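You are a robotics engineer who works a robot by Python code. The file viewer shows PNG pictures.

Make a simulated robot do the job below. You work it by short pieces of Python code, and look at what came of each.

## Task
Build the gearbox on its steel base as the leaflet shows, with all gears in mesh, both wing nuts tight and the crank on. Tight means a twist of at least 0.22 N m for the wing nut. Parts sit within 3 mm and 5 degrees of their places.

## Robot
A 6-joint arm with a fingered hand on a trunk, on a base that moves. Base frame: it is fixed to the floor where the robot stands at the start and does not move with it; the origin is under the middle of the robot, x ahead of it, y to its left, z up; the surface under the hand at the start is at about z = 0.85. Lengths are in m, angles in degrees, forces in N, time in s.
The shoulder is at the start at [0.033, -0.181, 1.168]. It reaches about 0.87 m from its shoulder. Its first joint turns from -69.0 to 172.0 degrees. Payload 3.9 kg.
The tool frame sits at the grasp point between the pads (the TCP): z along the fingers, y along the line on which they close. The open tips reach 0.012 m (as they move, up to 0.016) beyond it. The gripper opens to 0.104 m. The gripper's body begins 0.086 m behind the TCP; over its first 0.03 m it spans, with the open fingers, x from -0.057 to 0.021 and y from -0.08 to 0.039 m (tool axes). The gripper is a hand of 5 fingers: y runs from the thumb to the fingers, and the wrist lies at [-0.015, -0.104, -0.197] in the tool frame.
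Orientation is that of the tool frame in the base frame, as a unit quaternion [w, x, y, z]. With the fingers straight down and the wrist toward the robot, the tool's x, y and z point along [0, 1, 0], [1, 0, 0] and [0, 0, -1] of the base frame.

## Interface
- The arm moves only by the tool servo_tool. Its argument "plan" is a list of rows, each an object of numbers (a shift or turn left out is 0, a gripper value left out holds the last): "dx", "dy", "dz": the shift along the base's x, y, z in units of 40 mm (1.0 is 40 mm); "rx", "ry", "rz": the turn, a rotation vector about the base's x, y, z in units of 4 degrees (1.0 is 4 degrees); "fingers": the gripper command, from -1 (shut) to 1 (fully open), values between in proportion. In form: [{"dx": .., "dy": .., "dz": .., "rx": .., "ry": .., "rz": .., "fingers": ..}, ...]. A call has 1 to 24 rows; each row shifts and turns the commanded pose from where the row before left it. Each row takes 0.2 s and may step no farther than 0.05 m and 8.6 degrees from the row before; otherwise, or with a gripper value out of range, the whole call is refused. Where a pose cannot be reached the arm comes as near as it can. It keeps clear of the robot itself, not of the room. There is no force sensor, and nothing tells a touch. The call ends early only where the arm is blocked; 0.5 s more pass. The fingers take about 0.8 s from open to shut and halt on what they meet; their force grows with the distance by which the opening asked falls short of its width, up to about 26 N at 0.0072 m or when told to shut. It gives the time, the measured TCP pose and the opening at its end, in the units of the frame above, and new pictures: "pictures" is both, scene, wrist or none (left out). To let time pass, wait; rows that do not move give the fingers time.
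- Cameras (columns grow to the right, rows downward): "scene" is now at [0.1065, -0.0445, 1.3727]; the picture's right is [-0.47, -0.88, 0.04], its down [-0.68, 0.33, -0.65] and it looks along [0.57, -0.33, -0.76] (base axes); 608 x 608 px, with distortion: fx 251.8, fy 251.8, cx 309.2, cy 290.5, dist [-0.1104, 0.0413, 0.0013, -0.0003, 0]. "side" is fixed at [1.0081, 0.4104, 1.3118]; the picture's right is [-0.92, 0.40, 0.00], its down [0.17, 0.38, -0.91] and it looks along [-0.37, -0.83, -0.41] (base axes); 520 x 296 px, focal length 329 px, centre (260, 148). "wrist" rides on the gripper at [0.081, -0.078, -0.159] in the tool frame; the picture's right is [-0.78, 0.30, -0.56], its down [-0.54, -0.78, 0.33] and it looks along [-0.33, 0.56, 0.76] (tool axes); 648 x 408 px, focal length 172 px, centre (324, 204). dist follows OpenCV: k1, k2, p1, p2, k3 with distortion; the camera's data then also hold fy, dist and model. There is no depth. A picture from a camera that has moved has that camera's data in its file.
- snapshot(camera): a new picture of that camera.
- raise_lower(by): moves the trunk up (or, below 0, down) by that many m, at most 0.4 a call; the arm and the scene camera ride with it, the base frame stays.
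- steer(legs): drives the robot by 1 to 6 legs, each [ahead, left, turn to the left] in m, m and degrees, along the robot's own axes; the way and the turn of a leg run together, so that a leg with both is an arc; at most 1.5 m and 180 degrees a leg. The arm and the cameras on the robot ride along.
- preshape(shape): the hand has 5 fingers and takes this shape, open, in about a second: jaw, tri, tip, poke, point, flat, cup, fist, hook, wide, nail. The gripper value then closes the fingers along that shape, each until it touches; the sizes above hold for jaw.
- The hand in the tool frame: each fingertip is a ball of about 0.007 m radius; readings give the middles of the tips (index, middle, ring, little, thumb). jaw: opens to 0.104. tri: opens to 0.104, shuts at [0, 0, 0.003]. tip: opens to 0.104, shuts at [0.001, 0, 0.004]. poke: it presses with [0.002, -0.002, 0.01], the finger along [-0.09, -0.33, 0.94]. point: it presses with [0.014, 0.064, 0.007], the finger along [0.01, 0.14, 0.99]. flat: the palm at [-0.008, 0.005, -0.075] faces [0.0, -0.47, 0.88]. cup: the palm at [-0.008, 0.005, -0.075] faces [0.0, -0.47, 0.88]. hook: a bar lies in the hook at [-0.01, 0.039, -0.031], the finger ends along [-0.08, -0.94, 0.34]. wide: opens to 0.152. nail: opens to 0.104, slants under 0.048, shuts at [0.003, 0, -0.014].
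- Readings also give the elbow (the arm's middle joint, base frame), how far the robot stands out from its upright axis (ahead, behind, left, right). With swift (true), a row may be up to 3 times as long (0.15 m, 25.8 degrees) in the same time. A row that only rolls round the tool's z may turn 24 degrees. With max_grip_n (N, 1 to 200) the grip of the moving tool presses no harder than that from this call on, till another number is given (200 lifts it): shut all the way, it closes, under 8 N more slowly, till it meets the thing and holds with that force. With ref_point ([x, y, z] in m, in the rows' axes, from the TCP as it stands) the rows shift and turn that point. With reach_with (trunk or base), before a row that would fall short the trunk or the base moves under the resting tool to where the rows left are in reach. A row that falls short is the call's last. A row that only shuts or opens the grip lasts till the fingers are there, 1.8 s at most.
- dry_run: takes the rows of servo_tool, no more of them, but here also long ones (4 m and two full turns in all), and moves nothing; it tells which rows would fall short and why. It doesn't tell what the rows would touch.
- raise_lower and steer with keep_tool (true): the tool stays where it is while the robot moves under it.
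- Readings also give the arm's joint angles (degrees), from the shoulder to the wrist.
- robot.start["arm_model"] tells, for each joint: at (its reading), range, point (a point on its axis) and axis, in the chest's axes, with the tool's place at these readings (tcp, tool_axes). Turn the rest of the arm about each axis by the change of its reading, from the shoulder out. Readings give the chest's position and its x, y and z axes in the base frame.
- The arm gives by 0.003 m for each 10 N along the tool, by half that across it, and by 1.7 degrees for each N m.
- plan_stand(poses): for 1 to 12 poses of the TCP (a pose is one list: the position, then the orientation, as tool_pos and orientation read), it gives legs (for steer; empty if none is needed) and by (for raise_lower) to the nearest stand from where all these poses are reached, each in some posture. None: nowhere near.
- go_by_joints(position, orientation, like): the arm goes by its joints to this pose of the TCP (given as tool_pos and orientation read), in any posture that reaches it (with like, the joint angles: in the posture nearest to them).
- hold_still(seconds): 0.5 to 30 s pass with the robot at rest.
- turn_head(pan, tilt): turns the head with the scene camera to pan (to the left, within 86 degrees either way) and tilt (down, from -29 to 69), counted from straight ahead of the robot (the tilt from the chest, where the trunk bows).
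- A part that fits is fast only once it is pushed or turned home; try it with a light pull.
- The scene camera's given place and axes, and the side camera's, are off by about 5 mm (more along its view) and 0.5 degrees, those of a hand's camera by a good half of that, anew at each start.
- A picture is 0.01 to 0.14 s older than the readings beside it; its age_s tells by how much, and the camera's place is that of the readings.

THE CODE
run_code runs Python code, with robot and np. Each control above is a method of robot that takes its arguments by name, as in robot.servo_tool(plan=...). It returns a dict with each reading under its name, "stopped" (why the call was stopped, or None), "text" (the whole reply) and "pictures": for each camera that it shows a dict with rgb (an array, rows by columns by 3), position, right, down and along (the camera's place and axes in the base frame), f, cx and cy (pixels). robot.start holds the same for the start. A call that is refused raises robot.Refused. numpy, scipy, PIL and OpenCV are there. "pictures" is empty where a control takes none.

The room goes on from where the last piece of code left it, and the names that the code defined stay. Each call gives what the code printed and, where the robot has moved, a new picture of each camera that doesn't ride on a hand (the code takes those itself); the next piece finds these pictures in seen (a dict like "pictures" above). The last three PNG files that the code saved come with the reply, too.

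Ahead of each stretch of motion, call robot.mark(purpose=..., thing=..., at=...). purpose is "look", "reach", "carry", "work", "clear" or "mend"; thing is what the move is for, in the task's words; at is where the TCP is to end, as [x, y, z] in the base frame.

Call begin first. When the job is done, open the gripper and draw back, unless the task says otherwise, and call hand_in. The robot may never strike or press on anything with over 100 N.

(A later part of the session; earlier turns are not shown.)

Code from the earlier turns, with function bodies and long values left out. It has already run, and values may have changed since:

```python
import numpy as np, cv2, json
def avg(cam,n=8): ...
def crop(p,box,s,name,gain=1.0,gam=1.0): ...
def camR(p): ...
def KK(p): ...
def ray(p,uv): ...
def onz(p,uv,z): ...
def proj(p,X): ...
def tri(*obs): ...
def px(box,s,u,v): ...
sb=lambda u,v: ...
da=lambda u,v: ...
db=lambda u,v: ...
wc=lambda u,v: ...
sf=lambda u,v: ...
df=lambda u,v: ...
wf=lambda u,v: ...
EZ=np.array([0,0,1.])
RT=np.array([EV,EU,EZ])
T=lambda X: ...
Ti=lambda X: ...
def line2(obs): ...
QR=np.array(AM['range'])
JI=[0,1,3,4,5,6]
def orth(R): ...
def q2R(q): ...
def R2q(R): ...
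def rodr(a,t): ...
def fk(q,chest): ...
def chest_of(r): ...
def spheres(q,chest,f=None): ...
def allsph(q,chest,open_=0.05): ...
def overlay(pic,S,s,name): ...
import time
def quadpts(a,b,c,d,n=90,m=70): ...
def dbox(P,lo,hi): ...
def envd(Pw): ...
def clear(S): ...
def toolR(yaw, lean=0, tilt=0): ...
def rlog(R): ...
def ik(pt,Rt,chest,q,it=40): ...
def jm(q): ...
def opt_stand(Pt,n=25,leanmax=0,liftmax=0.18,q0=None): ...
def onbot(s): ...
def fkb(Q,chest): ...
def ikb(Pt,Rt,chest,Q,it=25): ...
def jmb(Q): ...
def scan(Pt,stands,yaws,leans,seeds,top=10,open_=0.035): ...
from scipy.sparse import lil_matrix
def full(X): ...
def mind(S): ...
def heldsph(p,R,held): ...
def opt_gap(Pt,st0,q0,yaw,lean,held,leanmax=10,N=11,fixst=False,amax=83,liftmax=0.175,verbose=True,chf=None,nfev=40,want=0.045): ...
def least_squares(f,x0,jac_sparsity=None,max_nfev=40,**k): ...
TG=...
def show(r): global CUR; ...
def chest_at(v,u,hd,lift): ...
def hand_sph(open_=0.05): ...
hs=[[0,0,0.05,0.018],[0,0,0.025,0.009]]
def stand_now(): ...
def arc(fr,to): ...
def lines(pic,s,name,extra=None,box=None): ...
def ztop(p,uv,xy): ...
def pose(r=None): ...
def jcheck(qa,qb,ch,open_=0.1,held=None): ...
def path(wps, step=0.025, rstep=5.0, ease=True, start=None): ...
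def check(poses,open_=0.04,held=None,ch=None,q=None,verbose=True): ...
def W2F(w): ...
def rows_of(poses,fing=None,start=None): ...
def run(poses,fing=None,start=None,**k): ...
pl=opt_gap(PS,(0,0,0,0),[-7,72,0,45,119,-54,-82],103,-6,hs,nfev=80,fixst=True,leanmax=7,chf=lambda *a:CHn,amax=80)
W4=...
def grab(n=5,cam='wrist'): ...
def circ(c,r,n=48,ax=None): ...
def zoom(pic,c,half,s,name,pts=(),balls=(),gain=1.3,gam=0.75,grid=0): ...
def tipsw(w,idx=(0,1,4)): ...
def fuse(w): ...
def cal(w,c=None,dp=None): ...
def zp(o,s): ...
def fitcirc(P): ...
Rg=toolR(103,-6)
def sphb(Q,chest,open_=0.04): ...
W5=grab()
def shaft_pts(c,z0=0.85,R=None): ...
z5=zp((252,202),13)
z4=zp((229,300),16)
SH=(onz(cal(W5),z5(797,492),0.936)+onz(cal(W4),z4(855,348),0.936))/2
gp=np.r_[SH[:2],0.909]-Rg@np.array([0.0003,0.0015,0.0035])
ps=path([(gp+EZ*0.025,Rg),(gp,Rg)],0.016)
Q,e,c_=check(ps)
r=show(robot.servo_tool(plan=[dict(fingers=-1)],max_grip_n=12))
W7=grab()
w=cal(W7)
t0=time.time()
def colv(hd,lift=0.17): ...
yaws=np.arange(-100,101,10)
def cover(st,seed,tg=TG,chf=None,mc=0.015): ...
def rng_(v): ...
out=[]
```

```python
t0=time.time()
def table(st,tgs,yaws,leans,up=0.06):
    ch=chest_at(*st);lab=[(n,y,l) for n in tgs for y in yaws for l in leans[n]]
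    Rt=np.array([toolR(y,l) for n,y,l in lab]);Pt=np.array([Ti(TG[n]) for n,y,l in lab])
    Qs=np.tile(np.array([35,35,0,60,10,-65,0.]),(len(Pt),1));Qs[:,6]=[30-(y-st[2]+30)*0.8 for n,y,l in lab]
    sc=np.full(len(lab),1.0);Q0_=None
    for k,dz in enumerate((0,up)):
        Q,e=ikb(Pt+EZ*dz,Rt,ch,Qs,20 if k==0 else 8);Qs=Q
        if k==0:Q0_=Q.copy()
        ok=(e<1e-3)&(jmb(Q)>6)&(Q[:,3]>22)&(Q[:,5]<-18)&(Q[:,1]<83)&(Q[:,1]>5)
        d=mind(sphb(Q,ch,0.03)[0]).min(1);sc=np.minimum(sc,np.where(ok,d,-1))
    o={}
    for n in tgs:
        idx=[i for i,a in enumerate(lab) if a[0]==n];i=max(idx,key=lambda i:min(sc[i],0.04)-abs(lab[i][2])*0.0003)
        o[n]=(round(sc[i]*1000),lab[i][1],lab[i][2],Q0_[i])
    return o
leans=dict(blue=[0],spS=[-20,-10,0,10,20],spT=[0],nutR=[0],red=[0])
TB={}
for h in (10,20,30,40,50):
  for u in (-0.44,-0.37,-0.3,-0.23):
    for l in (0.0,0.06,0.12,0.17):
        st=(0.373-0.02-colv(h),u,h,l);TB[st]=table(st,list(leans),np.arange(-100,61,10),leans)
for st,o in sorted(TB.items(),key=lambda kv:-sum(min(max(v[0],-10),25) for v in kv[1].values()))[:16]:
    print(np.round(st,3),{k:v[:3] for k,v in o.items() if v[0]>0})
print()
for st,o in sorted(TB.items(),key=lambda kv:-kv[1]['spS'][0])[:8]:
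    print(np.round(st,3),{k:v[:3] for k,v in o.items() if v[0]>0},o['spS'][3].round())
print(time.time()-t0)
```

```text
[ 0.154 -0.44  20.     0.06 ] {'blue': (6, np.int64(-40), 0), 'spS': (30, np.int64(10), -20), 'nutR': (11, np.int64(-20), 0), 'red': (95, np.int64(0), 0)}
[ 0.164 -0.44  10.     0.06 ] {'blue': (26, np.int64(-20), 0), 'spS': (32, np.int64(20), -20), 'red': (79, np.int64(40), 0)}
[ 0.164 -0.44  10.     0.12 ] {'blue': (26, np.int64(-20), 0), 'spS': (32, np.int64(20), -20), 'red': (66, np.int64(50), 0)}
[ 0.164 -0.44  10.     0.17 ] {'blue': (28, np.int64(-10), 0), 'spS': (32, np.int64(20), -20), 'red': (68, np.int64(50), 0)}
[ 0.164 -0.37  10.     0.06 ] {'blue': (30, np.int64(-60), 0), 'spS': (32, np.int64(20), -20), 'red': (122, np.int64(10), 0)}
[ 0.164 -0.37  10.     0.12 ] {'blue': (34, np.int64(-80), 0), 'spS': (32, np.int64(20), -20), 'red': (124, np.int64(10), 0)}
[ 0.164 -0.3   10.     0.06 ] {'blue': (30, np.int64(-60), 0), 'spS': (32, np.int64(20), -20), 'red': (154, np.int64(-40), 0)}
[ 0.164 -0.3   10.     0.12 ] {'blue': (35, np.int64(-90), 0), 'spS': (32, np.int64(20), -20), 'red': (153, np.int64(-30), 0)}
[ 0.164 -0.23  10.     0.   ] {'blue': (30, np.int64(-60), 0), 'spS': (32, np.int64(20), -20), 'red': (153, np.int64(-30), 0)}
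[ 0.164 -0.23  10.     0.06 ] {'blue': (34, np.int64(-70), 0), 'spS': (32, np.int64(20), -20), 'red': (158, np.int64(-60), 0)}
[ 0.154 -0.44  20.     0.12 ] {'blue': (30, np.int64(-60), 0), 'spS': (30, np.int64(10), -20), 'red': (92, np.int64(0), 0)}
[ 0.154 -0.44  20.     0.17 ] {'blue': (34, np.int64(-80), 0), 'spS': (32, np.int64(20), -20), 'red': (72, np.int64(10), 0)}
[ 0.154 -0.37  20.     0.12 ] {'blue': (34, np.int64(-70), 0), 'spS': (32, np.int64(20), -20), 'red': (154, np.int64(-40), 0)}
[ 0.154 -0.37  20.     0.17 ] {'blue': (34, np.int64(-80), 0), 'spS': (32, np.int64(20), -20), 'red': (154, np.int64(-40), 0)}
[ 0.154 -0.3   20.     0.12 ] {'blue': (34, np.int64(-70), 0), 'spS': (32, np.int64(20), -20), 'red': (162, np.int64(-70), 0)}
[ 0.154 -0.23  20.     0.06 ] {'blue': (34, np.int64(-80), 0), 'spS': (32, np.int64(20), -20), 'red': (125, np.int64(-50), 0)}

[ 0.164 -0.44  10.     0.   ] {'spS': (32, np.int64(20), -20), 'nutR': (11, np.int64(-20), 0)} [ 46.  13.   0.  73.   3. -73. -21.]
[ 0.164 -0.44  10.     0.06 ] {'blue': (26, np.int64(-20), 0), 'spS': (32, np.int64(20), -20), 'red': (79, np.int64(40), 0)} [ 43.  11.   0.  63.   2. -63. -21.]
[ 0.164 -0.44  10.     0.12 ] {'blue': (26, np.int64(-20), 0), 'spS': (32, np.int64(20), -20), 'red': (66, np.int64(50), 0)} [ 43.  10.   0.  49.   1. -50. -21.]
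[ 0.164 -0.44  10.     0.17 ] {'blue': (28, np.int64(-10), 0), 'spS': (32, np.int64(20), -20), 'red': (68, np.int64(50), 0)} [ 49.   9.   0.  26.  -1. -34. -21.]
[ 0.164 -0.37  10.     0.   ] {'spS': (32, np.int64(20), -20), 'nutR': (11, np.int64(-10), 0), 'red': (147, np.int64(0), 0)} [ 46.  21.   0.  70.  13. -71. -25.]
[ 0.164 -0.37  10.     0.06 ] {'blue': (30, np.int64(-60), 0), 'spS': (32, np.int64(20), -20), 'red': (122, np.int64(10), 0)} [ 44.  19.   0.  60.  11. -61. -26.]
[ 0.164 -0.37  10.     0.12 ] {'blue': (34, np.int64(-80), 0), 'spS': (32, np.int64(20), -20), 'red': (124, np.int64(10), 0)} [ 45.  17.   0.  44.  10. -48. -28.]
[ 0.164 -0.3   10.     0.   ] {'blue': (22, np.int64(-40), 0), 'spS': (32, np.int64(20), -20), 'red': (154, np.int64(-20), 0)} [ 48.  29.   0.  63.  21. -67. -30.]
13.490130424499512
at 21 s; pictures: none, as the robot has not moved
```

```python
def chest_fix():
    ch=chest_of(CUR);pf=fk(np.array(CUR['joint angles']),ch)[0];return (ch[0]-(pf-pose()[0]),ch[1])
def opt_path(qa,qb,ch,held=None,N=10,open_=0.035,want=0.05,amax=81,init=None,zmin=None,nfev=40,wc_=6.0,tiltmax=35):
    qa=np.array(qa,float);qb=np.array(qb,float);sg=np.sign(qa[5])
    t=np.linspace(0,1,N+2)[1:-1,None]
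    if init is None: X0=qa[JI]*(1-t)+qb[JI]*t
    else:
        I=np.array([qa]+list(init)+[qb])[:,JI];L=np.r_[0,np.cumsum(np.linalg.norm(np.diff(I,axis=0),axis=1))];L/=L[-1]
        X0=np.array([np.interp(t[:,0],L,I[:,j]) for j in range(6)]).T
    def ev(x):
        X=np.vstack([qa[JI]/57.3,x.reshape(N,6),qb[JI]/57.3]);Q=full(X*57.3);S,p,R=sphb(Q,ch,open_)
        if held is not None:S=np.concatenate([S,heldsph(p,R,held)],1)
        d=mind(S)
        if zmin is not None:d=np.minimum(d,S[...,2]-S[...,3]-zmin+want)
        return X,Q,p,R,d
    def res(x):
        X,Q,p,R,d=ev(x);I=slice(1,-1)
        c=np.sqrt((np.maximum(want-d[I],0)**4).sum(1)+1e-16)*800
        lim=np.c_[np.maximum(Q[I,1]-amax,0),np.maximum(20-sg*Q[I,5],0),np.maximum(24-Q[I,3],0),np.maximum(QR[JI,0]+8-Q[I][:,JI],0),np.maximum(Q[I][:,JI]-QR[JI,1]+8,0)]*0.15
        tl=np.maximum(R[I,2,2]+np.cos(np.radians(tiltmax)),0)*5
        sm=(X[2:]-2*X[1:-1]+X[:-2])*1.5;sp_=(p[2:]-2*p[1:-1]+p[:-2])*wc_*2
        return np.c_[c,tl,lim,sm,sp_,(X[2:]-X[1:-1])*0.3,(X[1:-1]-X[:-2])*0.3,(p[2:]-p[1:-1])*wc_*0.4,(p[1:-1]-p[:-2])*wc_*0.4].ravel()
    x0=X0.ravel()/57.3;m=len(res(x0))//N;sp=lil_matrix((N*m,N*6))
    for k in range(N):sp[k*m:(k+1)*m,6*max(k-1,0):6*min(k+2,N)]=1
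    r=least_squares(res,x0,jac_sparsity=sp,max_nfev=nfev);X,Q,p,R,d=ev(r.x)
    print('path clr',np.round(d.min(1)*1000))
    return Q,[(p[i],R[i]) for i in range(1,N+2)]
def drivecheck(q,fr,to,lift,held=None,open_=0.035):
    leg=arc(fr,to);ds=[];pos=np.array(fr[:2]);h=np.radians(fr[2]);n=30;cv=[]
    for i in range(n+1):
        S,p,R=sphb(np.array([q],float),chest_at(pos[0],pos[1],np.degrees(h),lift),open_)
        if held is not None:S=np.concatenate([S,heldsph(p,R,held)],1)
        ds.append(mind(S).min());cv.append(0.373-pos[0]-colv(np.degrees(h)))
        dh=np.radians(leg[2])/n;a=h+dh/2
        if i<n:pos=pos+np.array([[np.cos(a),-np.sin(a)],[np.sin(a),np.cos(a)]])@np.array(leg[:2])/n;h+=dh
    print('drive',np.round(leg,3),'arm clr %.3f'%min(ds),'column clr %.3f'%min(cv),'end TCP',T(p[0]).round(3));return leg
TG['p2']=[0.877,-0.34,0.925];TG['p4']=[0.875,-0.44,0.875]
for st in ((0.158,-0.30,15,0.12),(0.158,-0.33,15,0.12),(0.154,-0.33,20,0.12),(0.154,-0.30,20,0.12),(0.154,-0.36,20,0.14)):
    o=table(st,['blue','spS','p2','p3','p4'],np.arange(-90,61,10),dict(blue=[0],spS=[-10,-15],p2=[-6],p3=[0],p4=[-15]))
    print(st,{k:(v[0],int(v[1]),v[2],v[3].round().astype(int).tolist()) for k,v in o.items()})
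A1=(0.152,-0.31,18)
ch=chest_fix();chA=chest_at(*A1,0.172)
qC,e=ik(Ti([0.74,-0.40,1.225]),toolR(20,-6,-15),chA,[45,35,0,80,20,-80,0]);print(qC,e)
leg=drivecheck(qC,stand_now(),A1,0.172,hs)
p0,R0=fuse(W7);q1,e=ik(p0+EZ*0.03,R0,ch,CUR['joint angles'])
Q,wps=opt_path(q1,qC,ch,hs,N=14,init=list(pl['Q'][2:]),amax=82)
for q,w_ in zip(Q[1:],wps):print(q.round(),T(w_[0]).round(3),(RT@w_[1][:,2]).round(2))
```

```text
(0.158, -0.3, 15, 0.12) {'blue': (34, -80, 0, [17, 24, 0, 82, -14, -98, 86]), 'spS': (26, 10, -15, [48, 28, 0, 33, 19, -44, -23]), 'p2': (68, 60, -6, [56, 6, 0, 45, 28, -72, -53]), 'p3': (70, 30, 0, [48, 7, 0, 50, 18, -62, -22]), 'p4': (82, 20, -15, [41, 6, 0, 57, -4, -58, -11])}
(0.158, -0.33, 15, 0.12) {'blue': (34, -80, 0, [18, 20, 0, 83, -18, -100, 86]), 'spS': (26, 10, -15, [45, 26, 0, 40, 15, -47, -18]), 'p2': (-1000, -90, -6, [74, -10, 0, 2, -32, -93, 119]), 'p3': (67, 40, 0, [52, 5, 0, 43, 23, -62, -33]), 'p4': (80, 40, -15, [42, 7, 0, 58, 12, -60, -35])}
(0.154, -0.33, 20, 0.12) {'blue': (34, -70, 0, [9, 30, 0, 92, -8, -97, 85]), 'spS': (26, 10, -15, [38, 32, 0, 47, 19, -49, -14]), 'p2': (70, 40, -6, [48, 5, 0, 58, 13, -68, -25]), 'p3': (77, 10, 0, [43, 5, 0, 56, -1, -61, 8]), 'p4': (81, 10, -15, [40, 6, 0, 57, -14, -60, 6])}
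(0.154, -0.3, 20, 0.12) {'blue': (34, -70, 0, [7, 35, 0, 91, -3, -95, 87]), 'spS': (26, 10, -15, [40, 34, 0, 41, 23, -47, -19]), 'p2': (73, 30, -6, [45, 6, 0, 62, 8, -68, -15]), 'p3': (78, 0, 0, [41, 7, 0, 57, -6, -62, 19]), 'p4': (78, -20, -15, [48, 5, 0, 40, -31, -66, 40])}
(0.154, -0.36, 20, 0.14) {'blue': (34, -70, 0, [10, 23, 0, 88, -14, -96, 85]), 'spS': (26, 10, -15, [38, 28, 0, 44, 14, -46, -11]), 'p2': (68, 60, -6, [56, 5, 0, 41, 26, -66, -50]), 'p3': (70, 30, 0, [47, 6, 0, 46, 14, -57, -17]), 'p4': (81, 30, -15, [39, 7, 0, 56, 1, -55, -18])}
[  40.2549    7.5217    0.      119.1554    5.5139 -107.0713   -2.7899] 4.622107910520732e-08
drive [ -0.166  -0.109 -67.5  ] arm clr 0.044 column clr -0.019 end TCP [ 0.74  -0.4    1.225]
path clr [ 26.  40.  50.  46.  42.  50.  46.  44.  62.  83. 100. 116. 139. 169. 207. 252.]
[-10.  81.   0.  56. 119. -56. -74.] [0.912 0.128 0.982] [ 0.14 -0.   -0.99]
[ -2.  80.   0.  60. 108. -59. -67.] [0.908 0.163 1.017] [ 0.17  0.   -0.98]
[  6.  78.   0.  64.  99. -62. -60.] [0.903 0.195 1.049] [ 0.2   0.02 -0.98]
[ 13.  76.   0.  67.  90. -64. -53.] [0.894 0.226 1.077] [ 0.22  0.04 -0.97]
[ 19.  73.   0.  72.  82. -67. -48.] [0.879 0.254 1.102] [ 0.26  0.05 -0.96]
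[ 23.  69.   0.  77.  73. -71. -43.] [0.857 0.279 1.124] [ 0.3   0.06 -0.95]
[ 27.  65.   0.  83.  65. -76. -38.] [0.829 0.301 1.141] [ 0.34  0.06 -0.94]
[ 30.  60.   0.  89.  57. -81. -34.] [0.797 0.319 1.156] [ 0.38  0.06 -0.92]
[ 32.  55.   0.  94.  49. -86. -29.] [0.761 0.335 1.168] [ 0.4   0.07 -0.91]
[ 34.  49.   0. 100.  42. -90. -25.] [0.721 0.348 1.178] [ 0.41  0.08 -0.91]
[ 35.  42.   0. 105.  35. -95. -20.] [0.678 0.359 1.188] [ 0.4   0.1  -0.91]
[ 37.  34.   0. 110.  27. -99. -16.] [0.633 0.368 1.196] [ 0.37  0.13 -0.92]
[  38.   26.    0.  113.   20. -102.  -12.] [0.586 0.375 1.205] [ 0.31  0.17 -0.94]
[  39.   17.    0.  117.   13. -105.   -7.] [0.537 0.379 1.214] [ 0.22  0.21 -0.95]
[  40.    8.    0.  119.    6. -107.   -3.] [0.486 0.383 1.223] [ 0.11  0.25 -0.96]
at 21 s; pictures: none, as the robot has not moved
```

```python
qC,e=ik(Ti([0.76,-0.47,1.215]),toolR(15,-6,-15),chA,[45,35,0,80,20,-80,0]);print(qC,e)
Q,wps=opt_path(q1,qC,ch,hs,N=12,init=list(pl['Q'][2:]),amax=81)
wps=[(p0+EZ*0.03,R0)]+wps
ps=path(wps,[0.015,0.025]+[0.032]*4+[0.04]*8,rstep=6)
Qc,e,c_=check(ps,0.02,hs)
print(robot.dry_run(plan=rows_of(ps[:24]))['text'])
if e<1e-3 and c_>0.015:
    robot.mark(purpose='carry',thing='yellow pinion shaft',at=[float(x) for x in Ti([0.877,-0.34,0.925])])
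    run(ps,start=(p0,R0))
    W8=grab();w=cal(W8)
    zoom(w,(311,237),(40,40),13,'a.png',balls=tipsw(w),gain=1.3)
```

```text
[  35.6187   24.3299    0.      118.242    17.6078 -100.6474    7.4489] 1.987578264593687e-06
path clr [ 26.  40.  52.  44.  44.  47.  42.  56.  78.  91. 101. 117. 140. 171.]
rows 23 ikerr 0.0000 jm 14 maxdq 7 alpha 24..82 elb min 47 |j6| min 51 {'leaf': 0.039, 'duct': 0.02, 'wall': 0.065} end [  36.   24.    0.  118.   18. -101.    7.]
every row is in reach
fingertips at the last pose, as now bent (base frame): [[0.634, 0.23, 1.21], [0.651, 0.224, 1.213], [0.646, 0.187, 1.27], [0.655, 0.181, 1.277], [0.634, 0.205, 1.205]]
t 26.5 stop None T [0.5591 0.373  1.2119] yaw 84.3 z [ 0.1321  0.2446 -0.9606] w 0.0094 q [34.6, 25.7, 0.0, 119.4, 18.8, -100.3, 8.4]
  stand [ 0.1686 -0.1235] 85.5 chest [0.1275, -0.1949, 1.344] trunk [-0.447, 0.011] tips [[0.0098, 0.0109, 0.0045], [-0.0099, 0.0124, 0.0023], [-0.0255, -0.0044, -0.066], [-0.0372, -0.006, -0.0696], [0.0003, -0.0125, 0.0034]]
  err mm [ 0.9 -1.4 -0.8] deg [ 0.03 -0.03  0.21]
a.png origin 271 197 scale 13
at 27 s; pictures: scene, side, a.png
```

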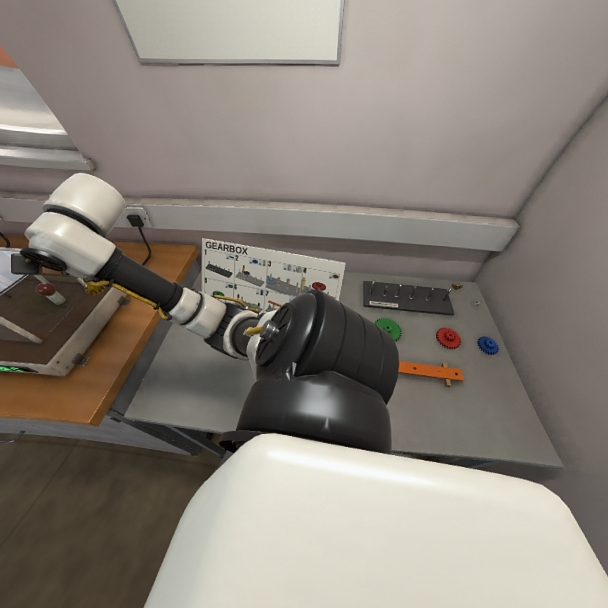

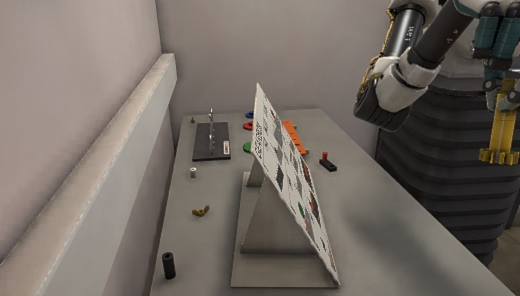

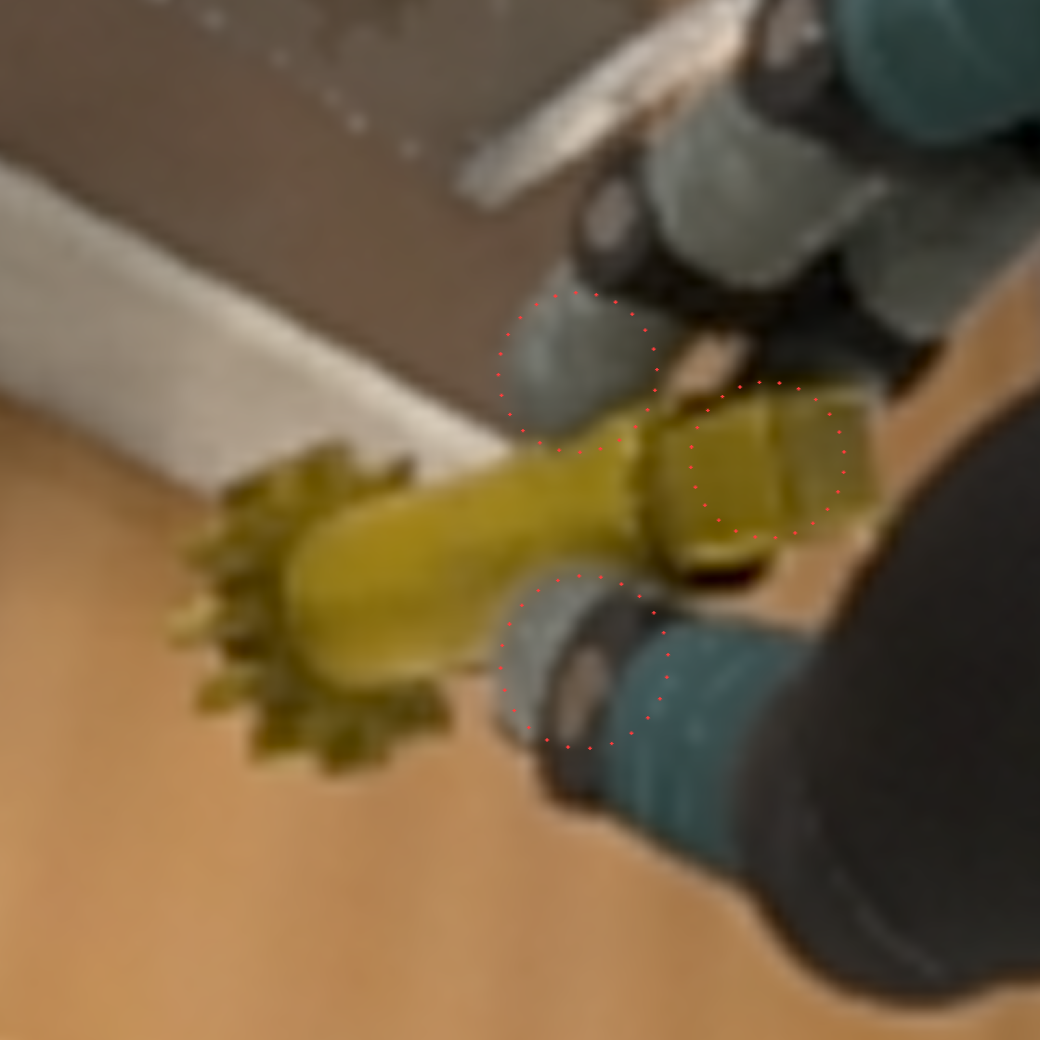

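```python
D8=avg('side',5);zoom(D8,(485,115),(35,60),9,'a.png',gain=1.3)
zoom(D8,(195,235),(45,50),10,'b.png',gain=1.3)
def drive_plan(to,lift,held=None,vias=None,q=None,open_=0.035):
    fr=stand_now();pts=[fr]+(vias or [])+[to];legs=[]
    for a,b in zip(pts[:-1],pts[1:]):legs.append(drivecheck(CUR['joint angles'] if q is None else q,a,b,lift,held,open_))
    return legs
legs=drive_plan(A1,0.172,hs,vias=[(0.138,-0.195,57),(0.135,-0.26,35)])
```

```text
a.png origin 450 55 scale 9
b.png origin 150 185 scale 10
drive [ -0.078   0.006 -28.5  ] arm clr 0.061 column clr 0.026 end TCP [0.71  0.059 1.215]
drive [ -0.049  -0.043 -22.   ] arm clr 0.034 column clr 0.027 end TCP [ 0.761 -0.239  1.215]
drive [ -0.007  -0.053 -17.   ] arm clr 0.066 column clr 0.023 end TCP [ 0.756 -0.473  1.215]
at 27 s; pictures: a.png, b.png
```

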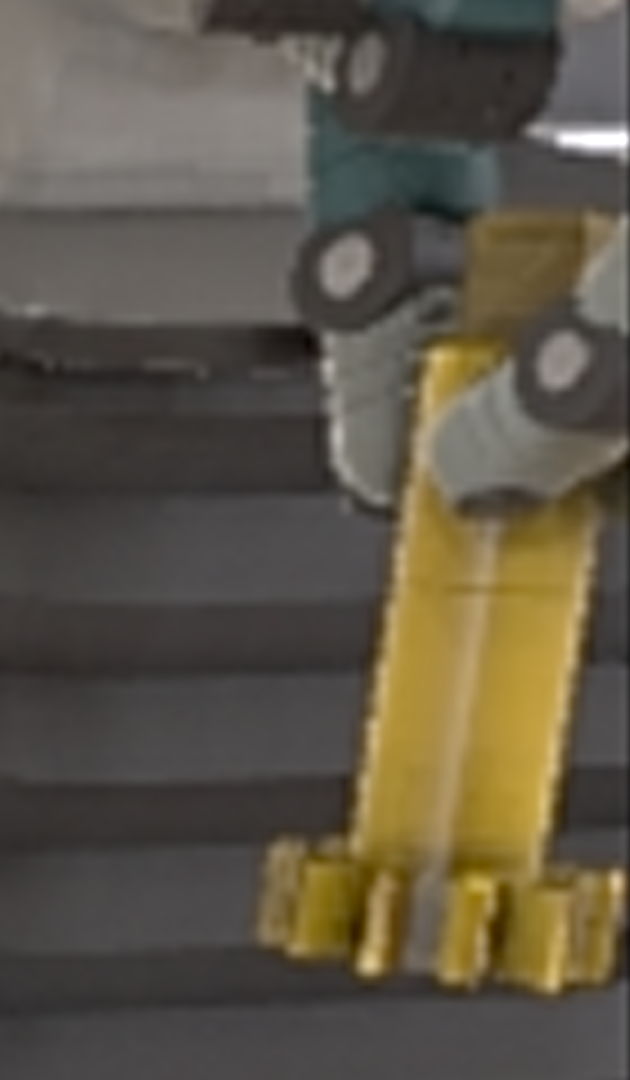

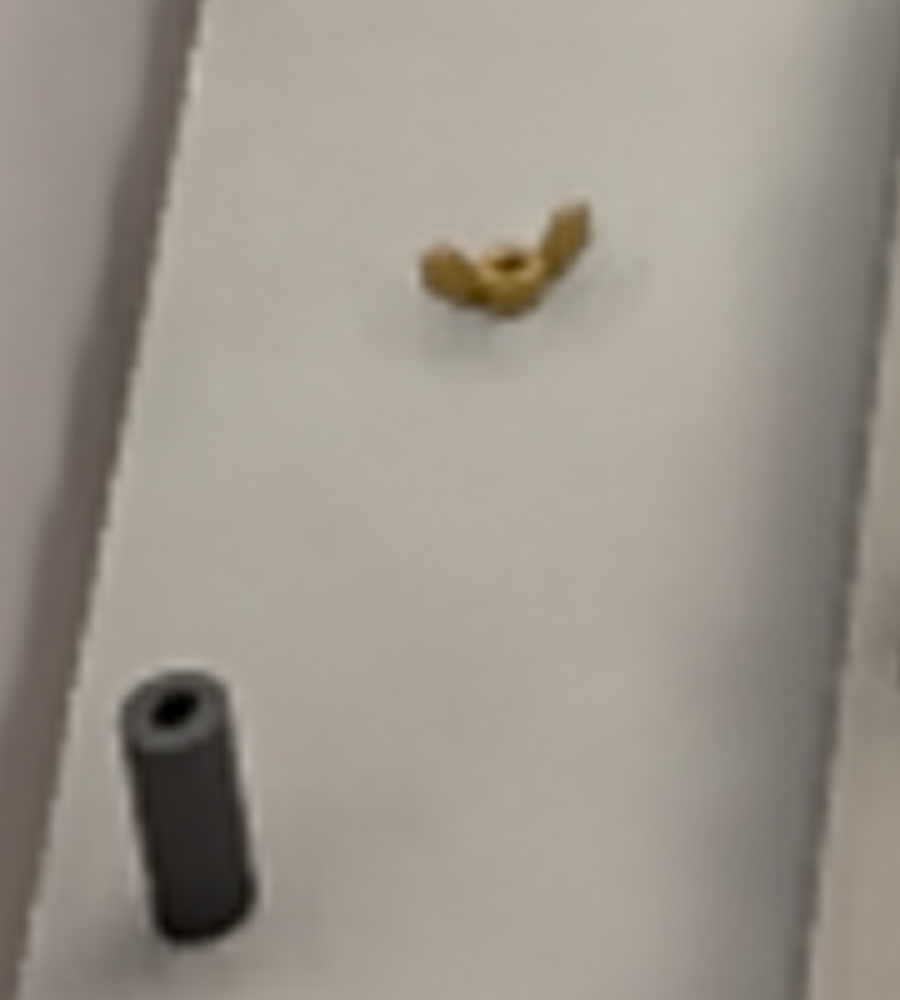

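```python
D8['tp'],D8['tR']=fuse(W8)
r=show(robot.steer(legs=legs))
W9=grab()
r=show(robot.raise_lower(by=-0.05))
r=show(robot.turn_head(pan=-28,tilt=45))
W10=grab();S10=avg('scene',6)
crop(S10,(130,130,480,480),4,'a.png',1.2,0.85);crop(W10,(100,60,420,408),4,'b.png',1.2,0.85)
```

```text
t 31.0 stop None T [ 0.7617 -0.4817  1.2119] yaw 16.1 z [ 0.2778 -0.0285 -0.9602] w 0.0088 q [34.5, 25.8, 0.0, 119.4, 18.9, -100.3, 8.5]
  stand [ 0.156  -0.3127] 17.4 chest [0.0398, -0.3457, 1.3433] trunk [-0.447, 0.01] tips [[0.0089, 0.011, 0.0045], [-0.0078, 0.0133, 0.0036], [-0.0254, -0.0036, -0.0659], [-0.0369, -0.0062, -0.0704], [0.0003, -0.0125, 0.0034]]
t 32.2 stop None T [ 0.7613 -0.4821  1.1634] yaw 16.1 z [ 0.2794 -0.0295 -0.9597] w 0.0088 q [34.6, 26.2, 0.0, 120.1, 19.3, -100.3, 9.0]
  stand [ 0.1561 -0.3127] 17.4 chest [0.0425, -0.3458, 1.296] trunk [-0.397, 0.06] tips [[0.0089, 0.011, 0.0045], [-0.0078, 0.0133, 0.0036], [-0.0254, -0.0036, -0.0659], [-0.0369, -0.0062, -0.0704], [0.0003, -0.0125, 0.0034]]
t 33.9 stop None T [ 0.7618 -0.4801  1.164 ] yaw 16.1 z [ 0.2778 -0.0285 -0.9602] w 0.0087 q [34.5, 26.2, 0.0, 120.0, 19.2, -100.2, 8.9]
  stand [ 0.156  -0.3127] 17.4 chest [0.0427, -0.3459, 1.2962] trunk [-0.397, 0.06] tips [[0.0089, 0.011, 0.0045], [-0.0092, 0.0124, 0.0033], [-0.0254, -0.0036, -0.0659], [-0.0369, -0.0062, -0.0704], [-0.0003, -0.0125, 0.0027]]
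at 34 s; pictures: scene, side, a.png, b.png
```

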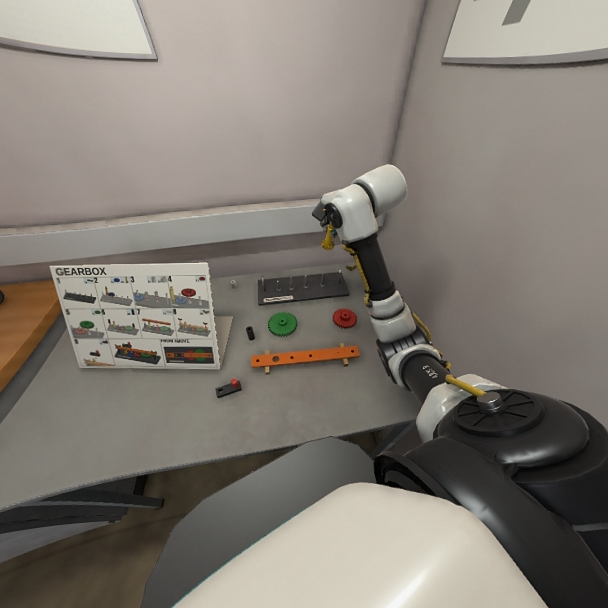

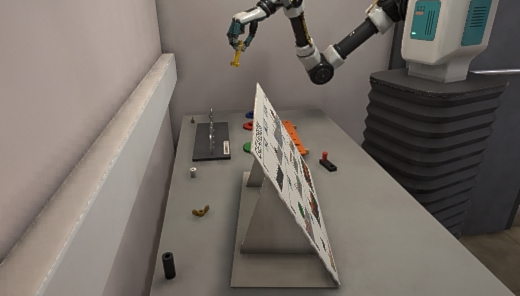

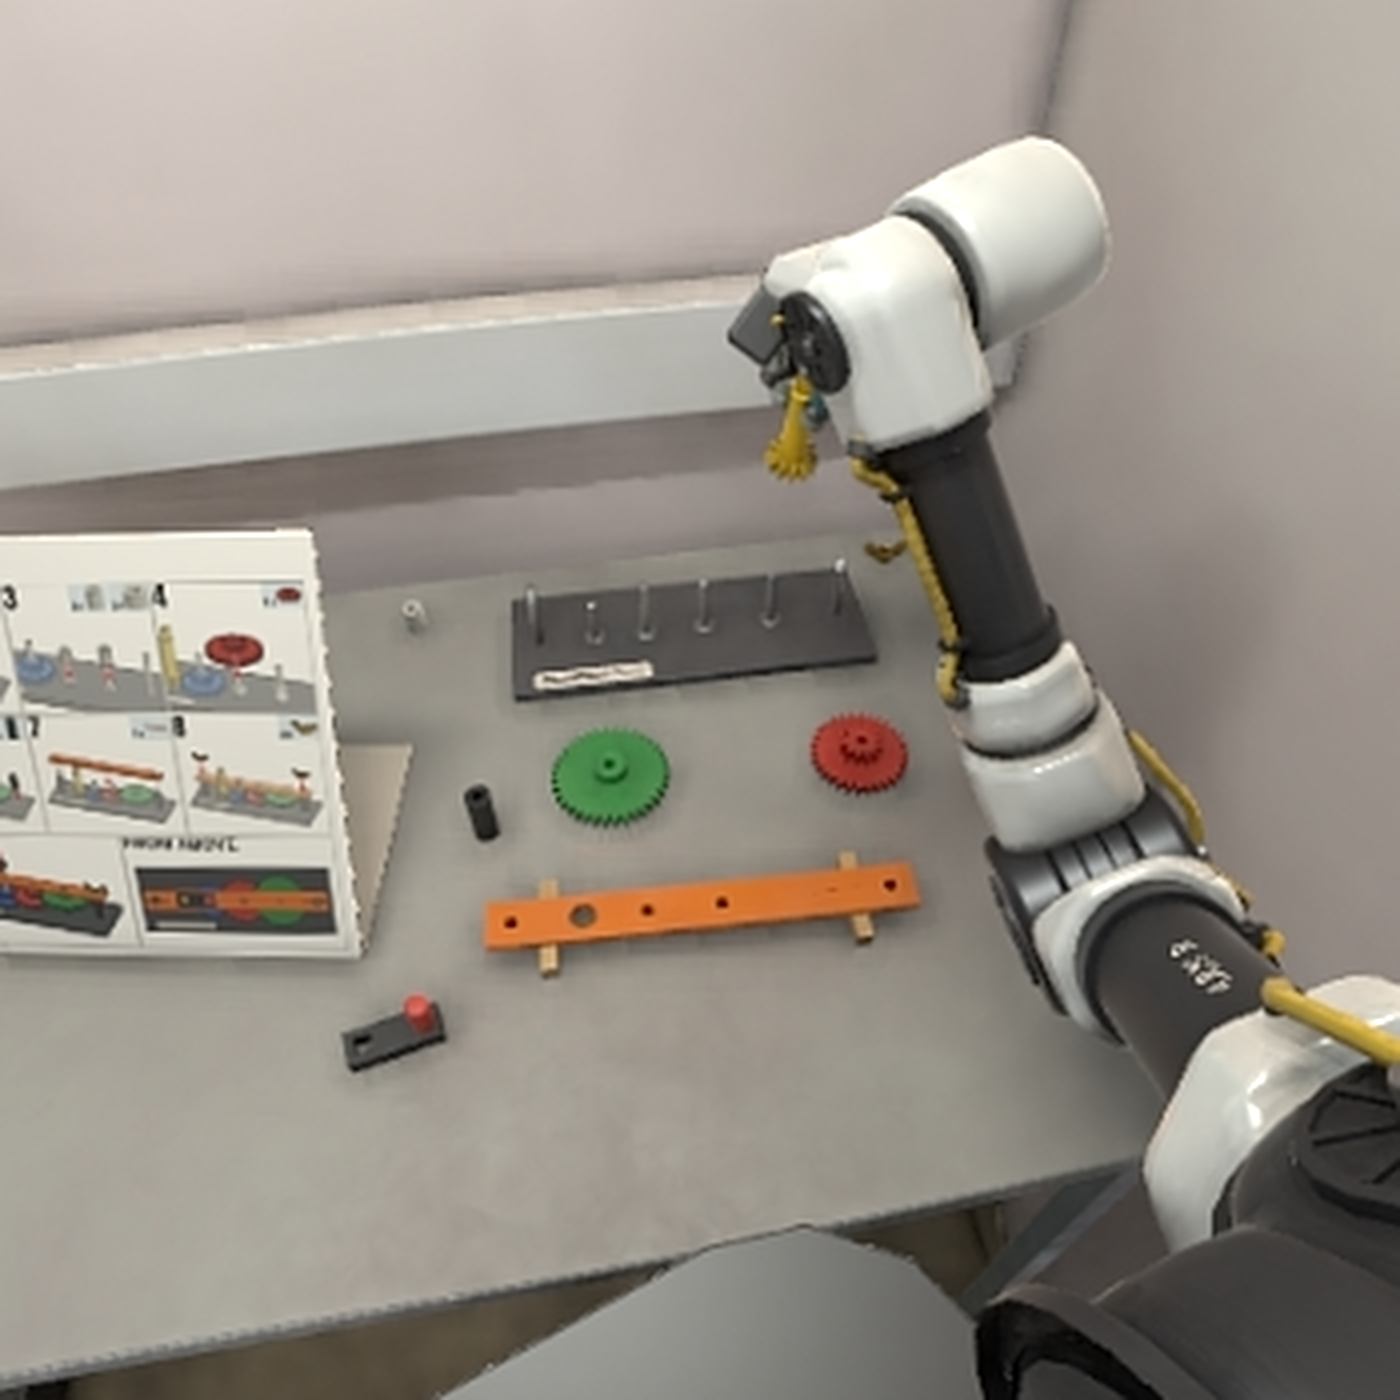

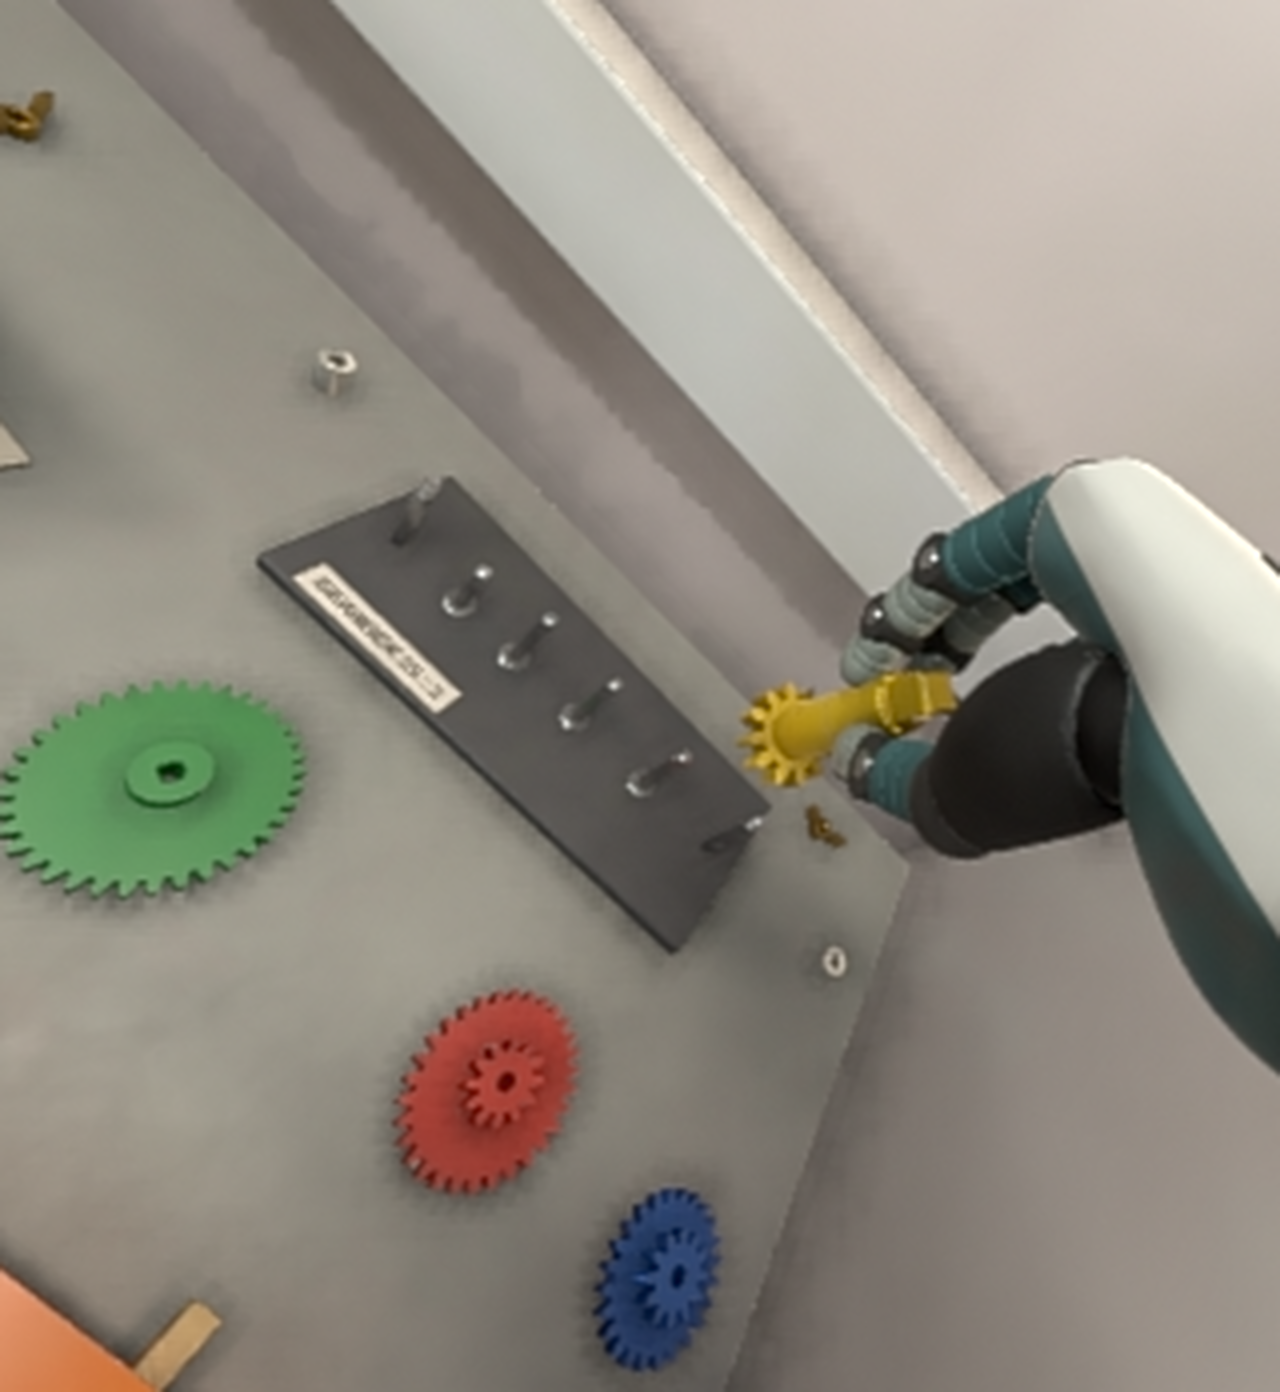

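```python
W10=grab(10)
zoom(cal(W10),(312,240),(33,22),20,'a.png',gain=1.3,gam=0.85)
zoom(cal(W10),(228,238),(70,65),10,'b.png',gain=1.6,gam=0.8)
overlay(S10,sphb(np.array([CUR['joint angles']]),chest_fix(),0.01)[0][0],2.4,'c.png')
```

```text
a.png origin 279 218 scale 20
b.png origin 158 173 scale 10
at 34 s; pictures: a.png, b.png, c.png
```

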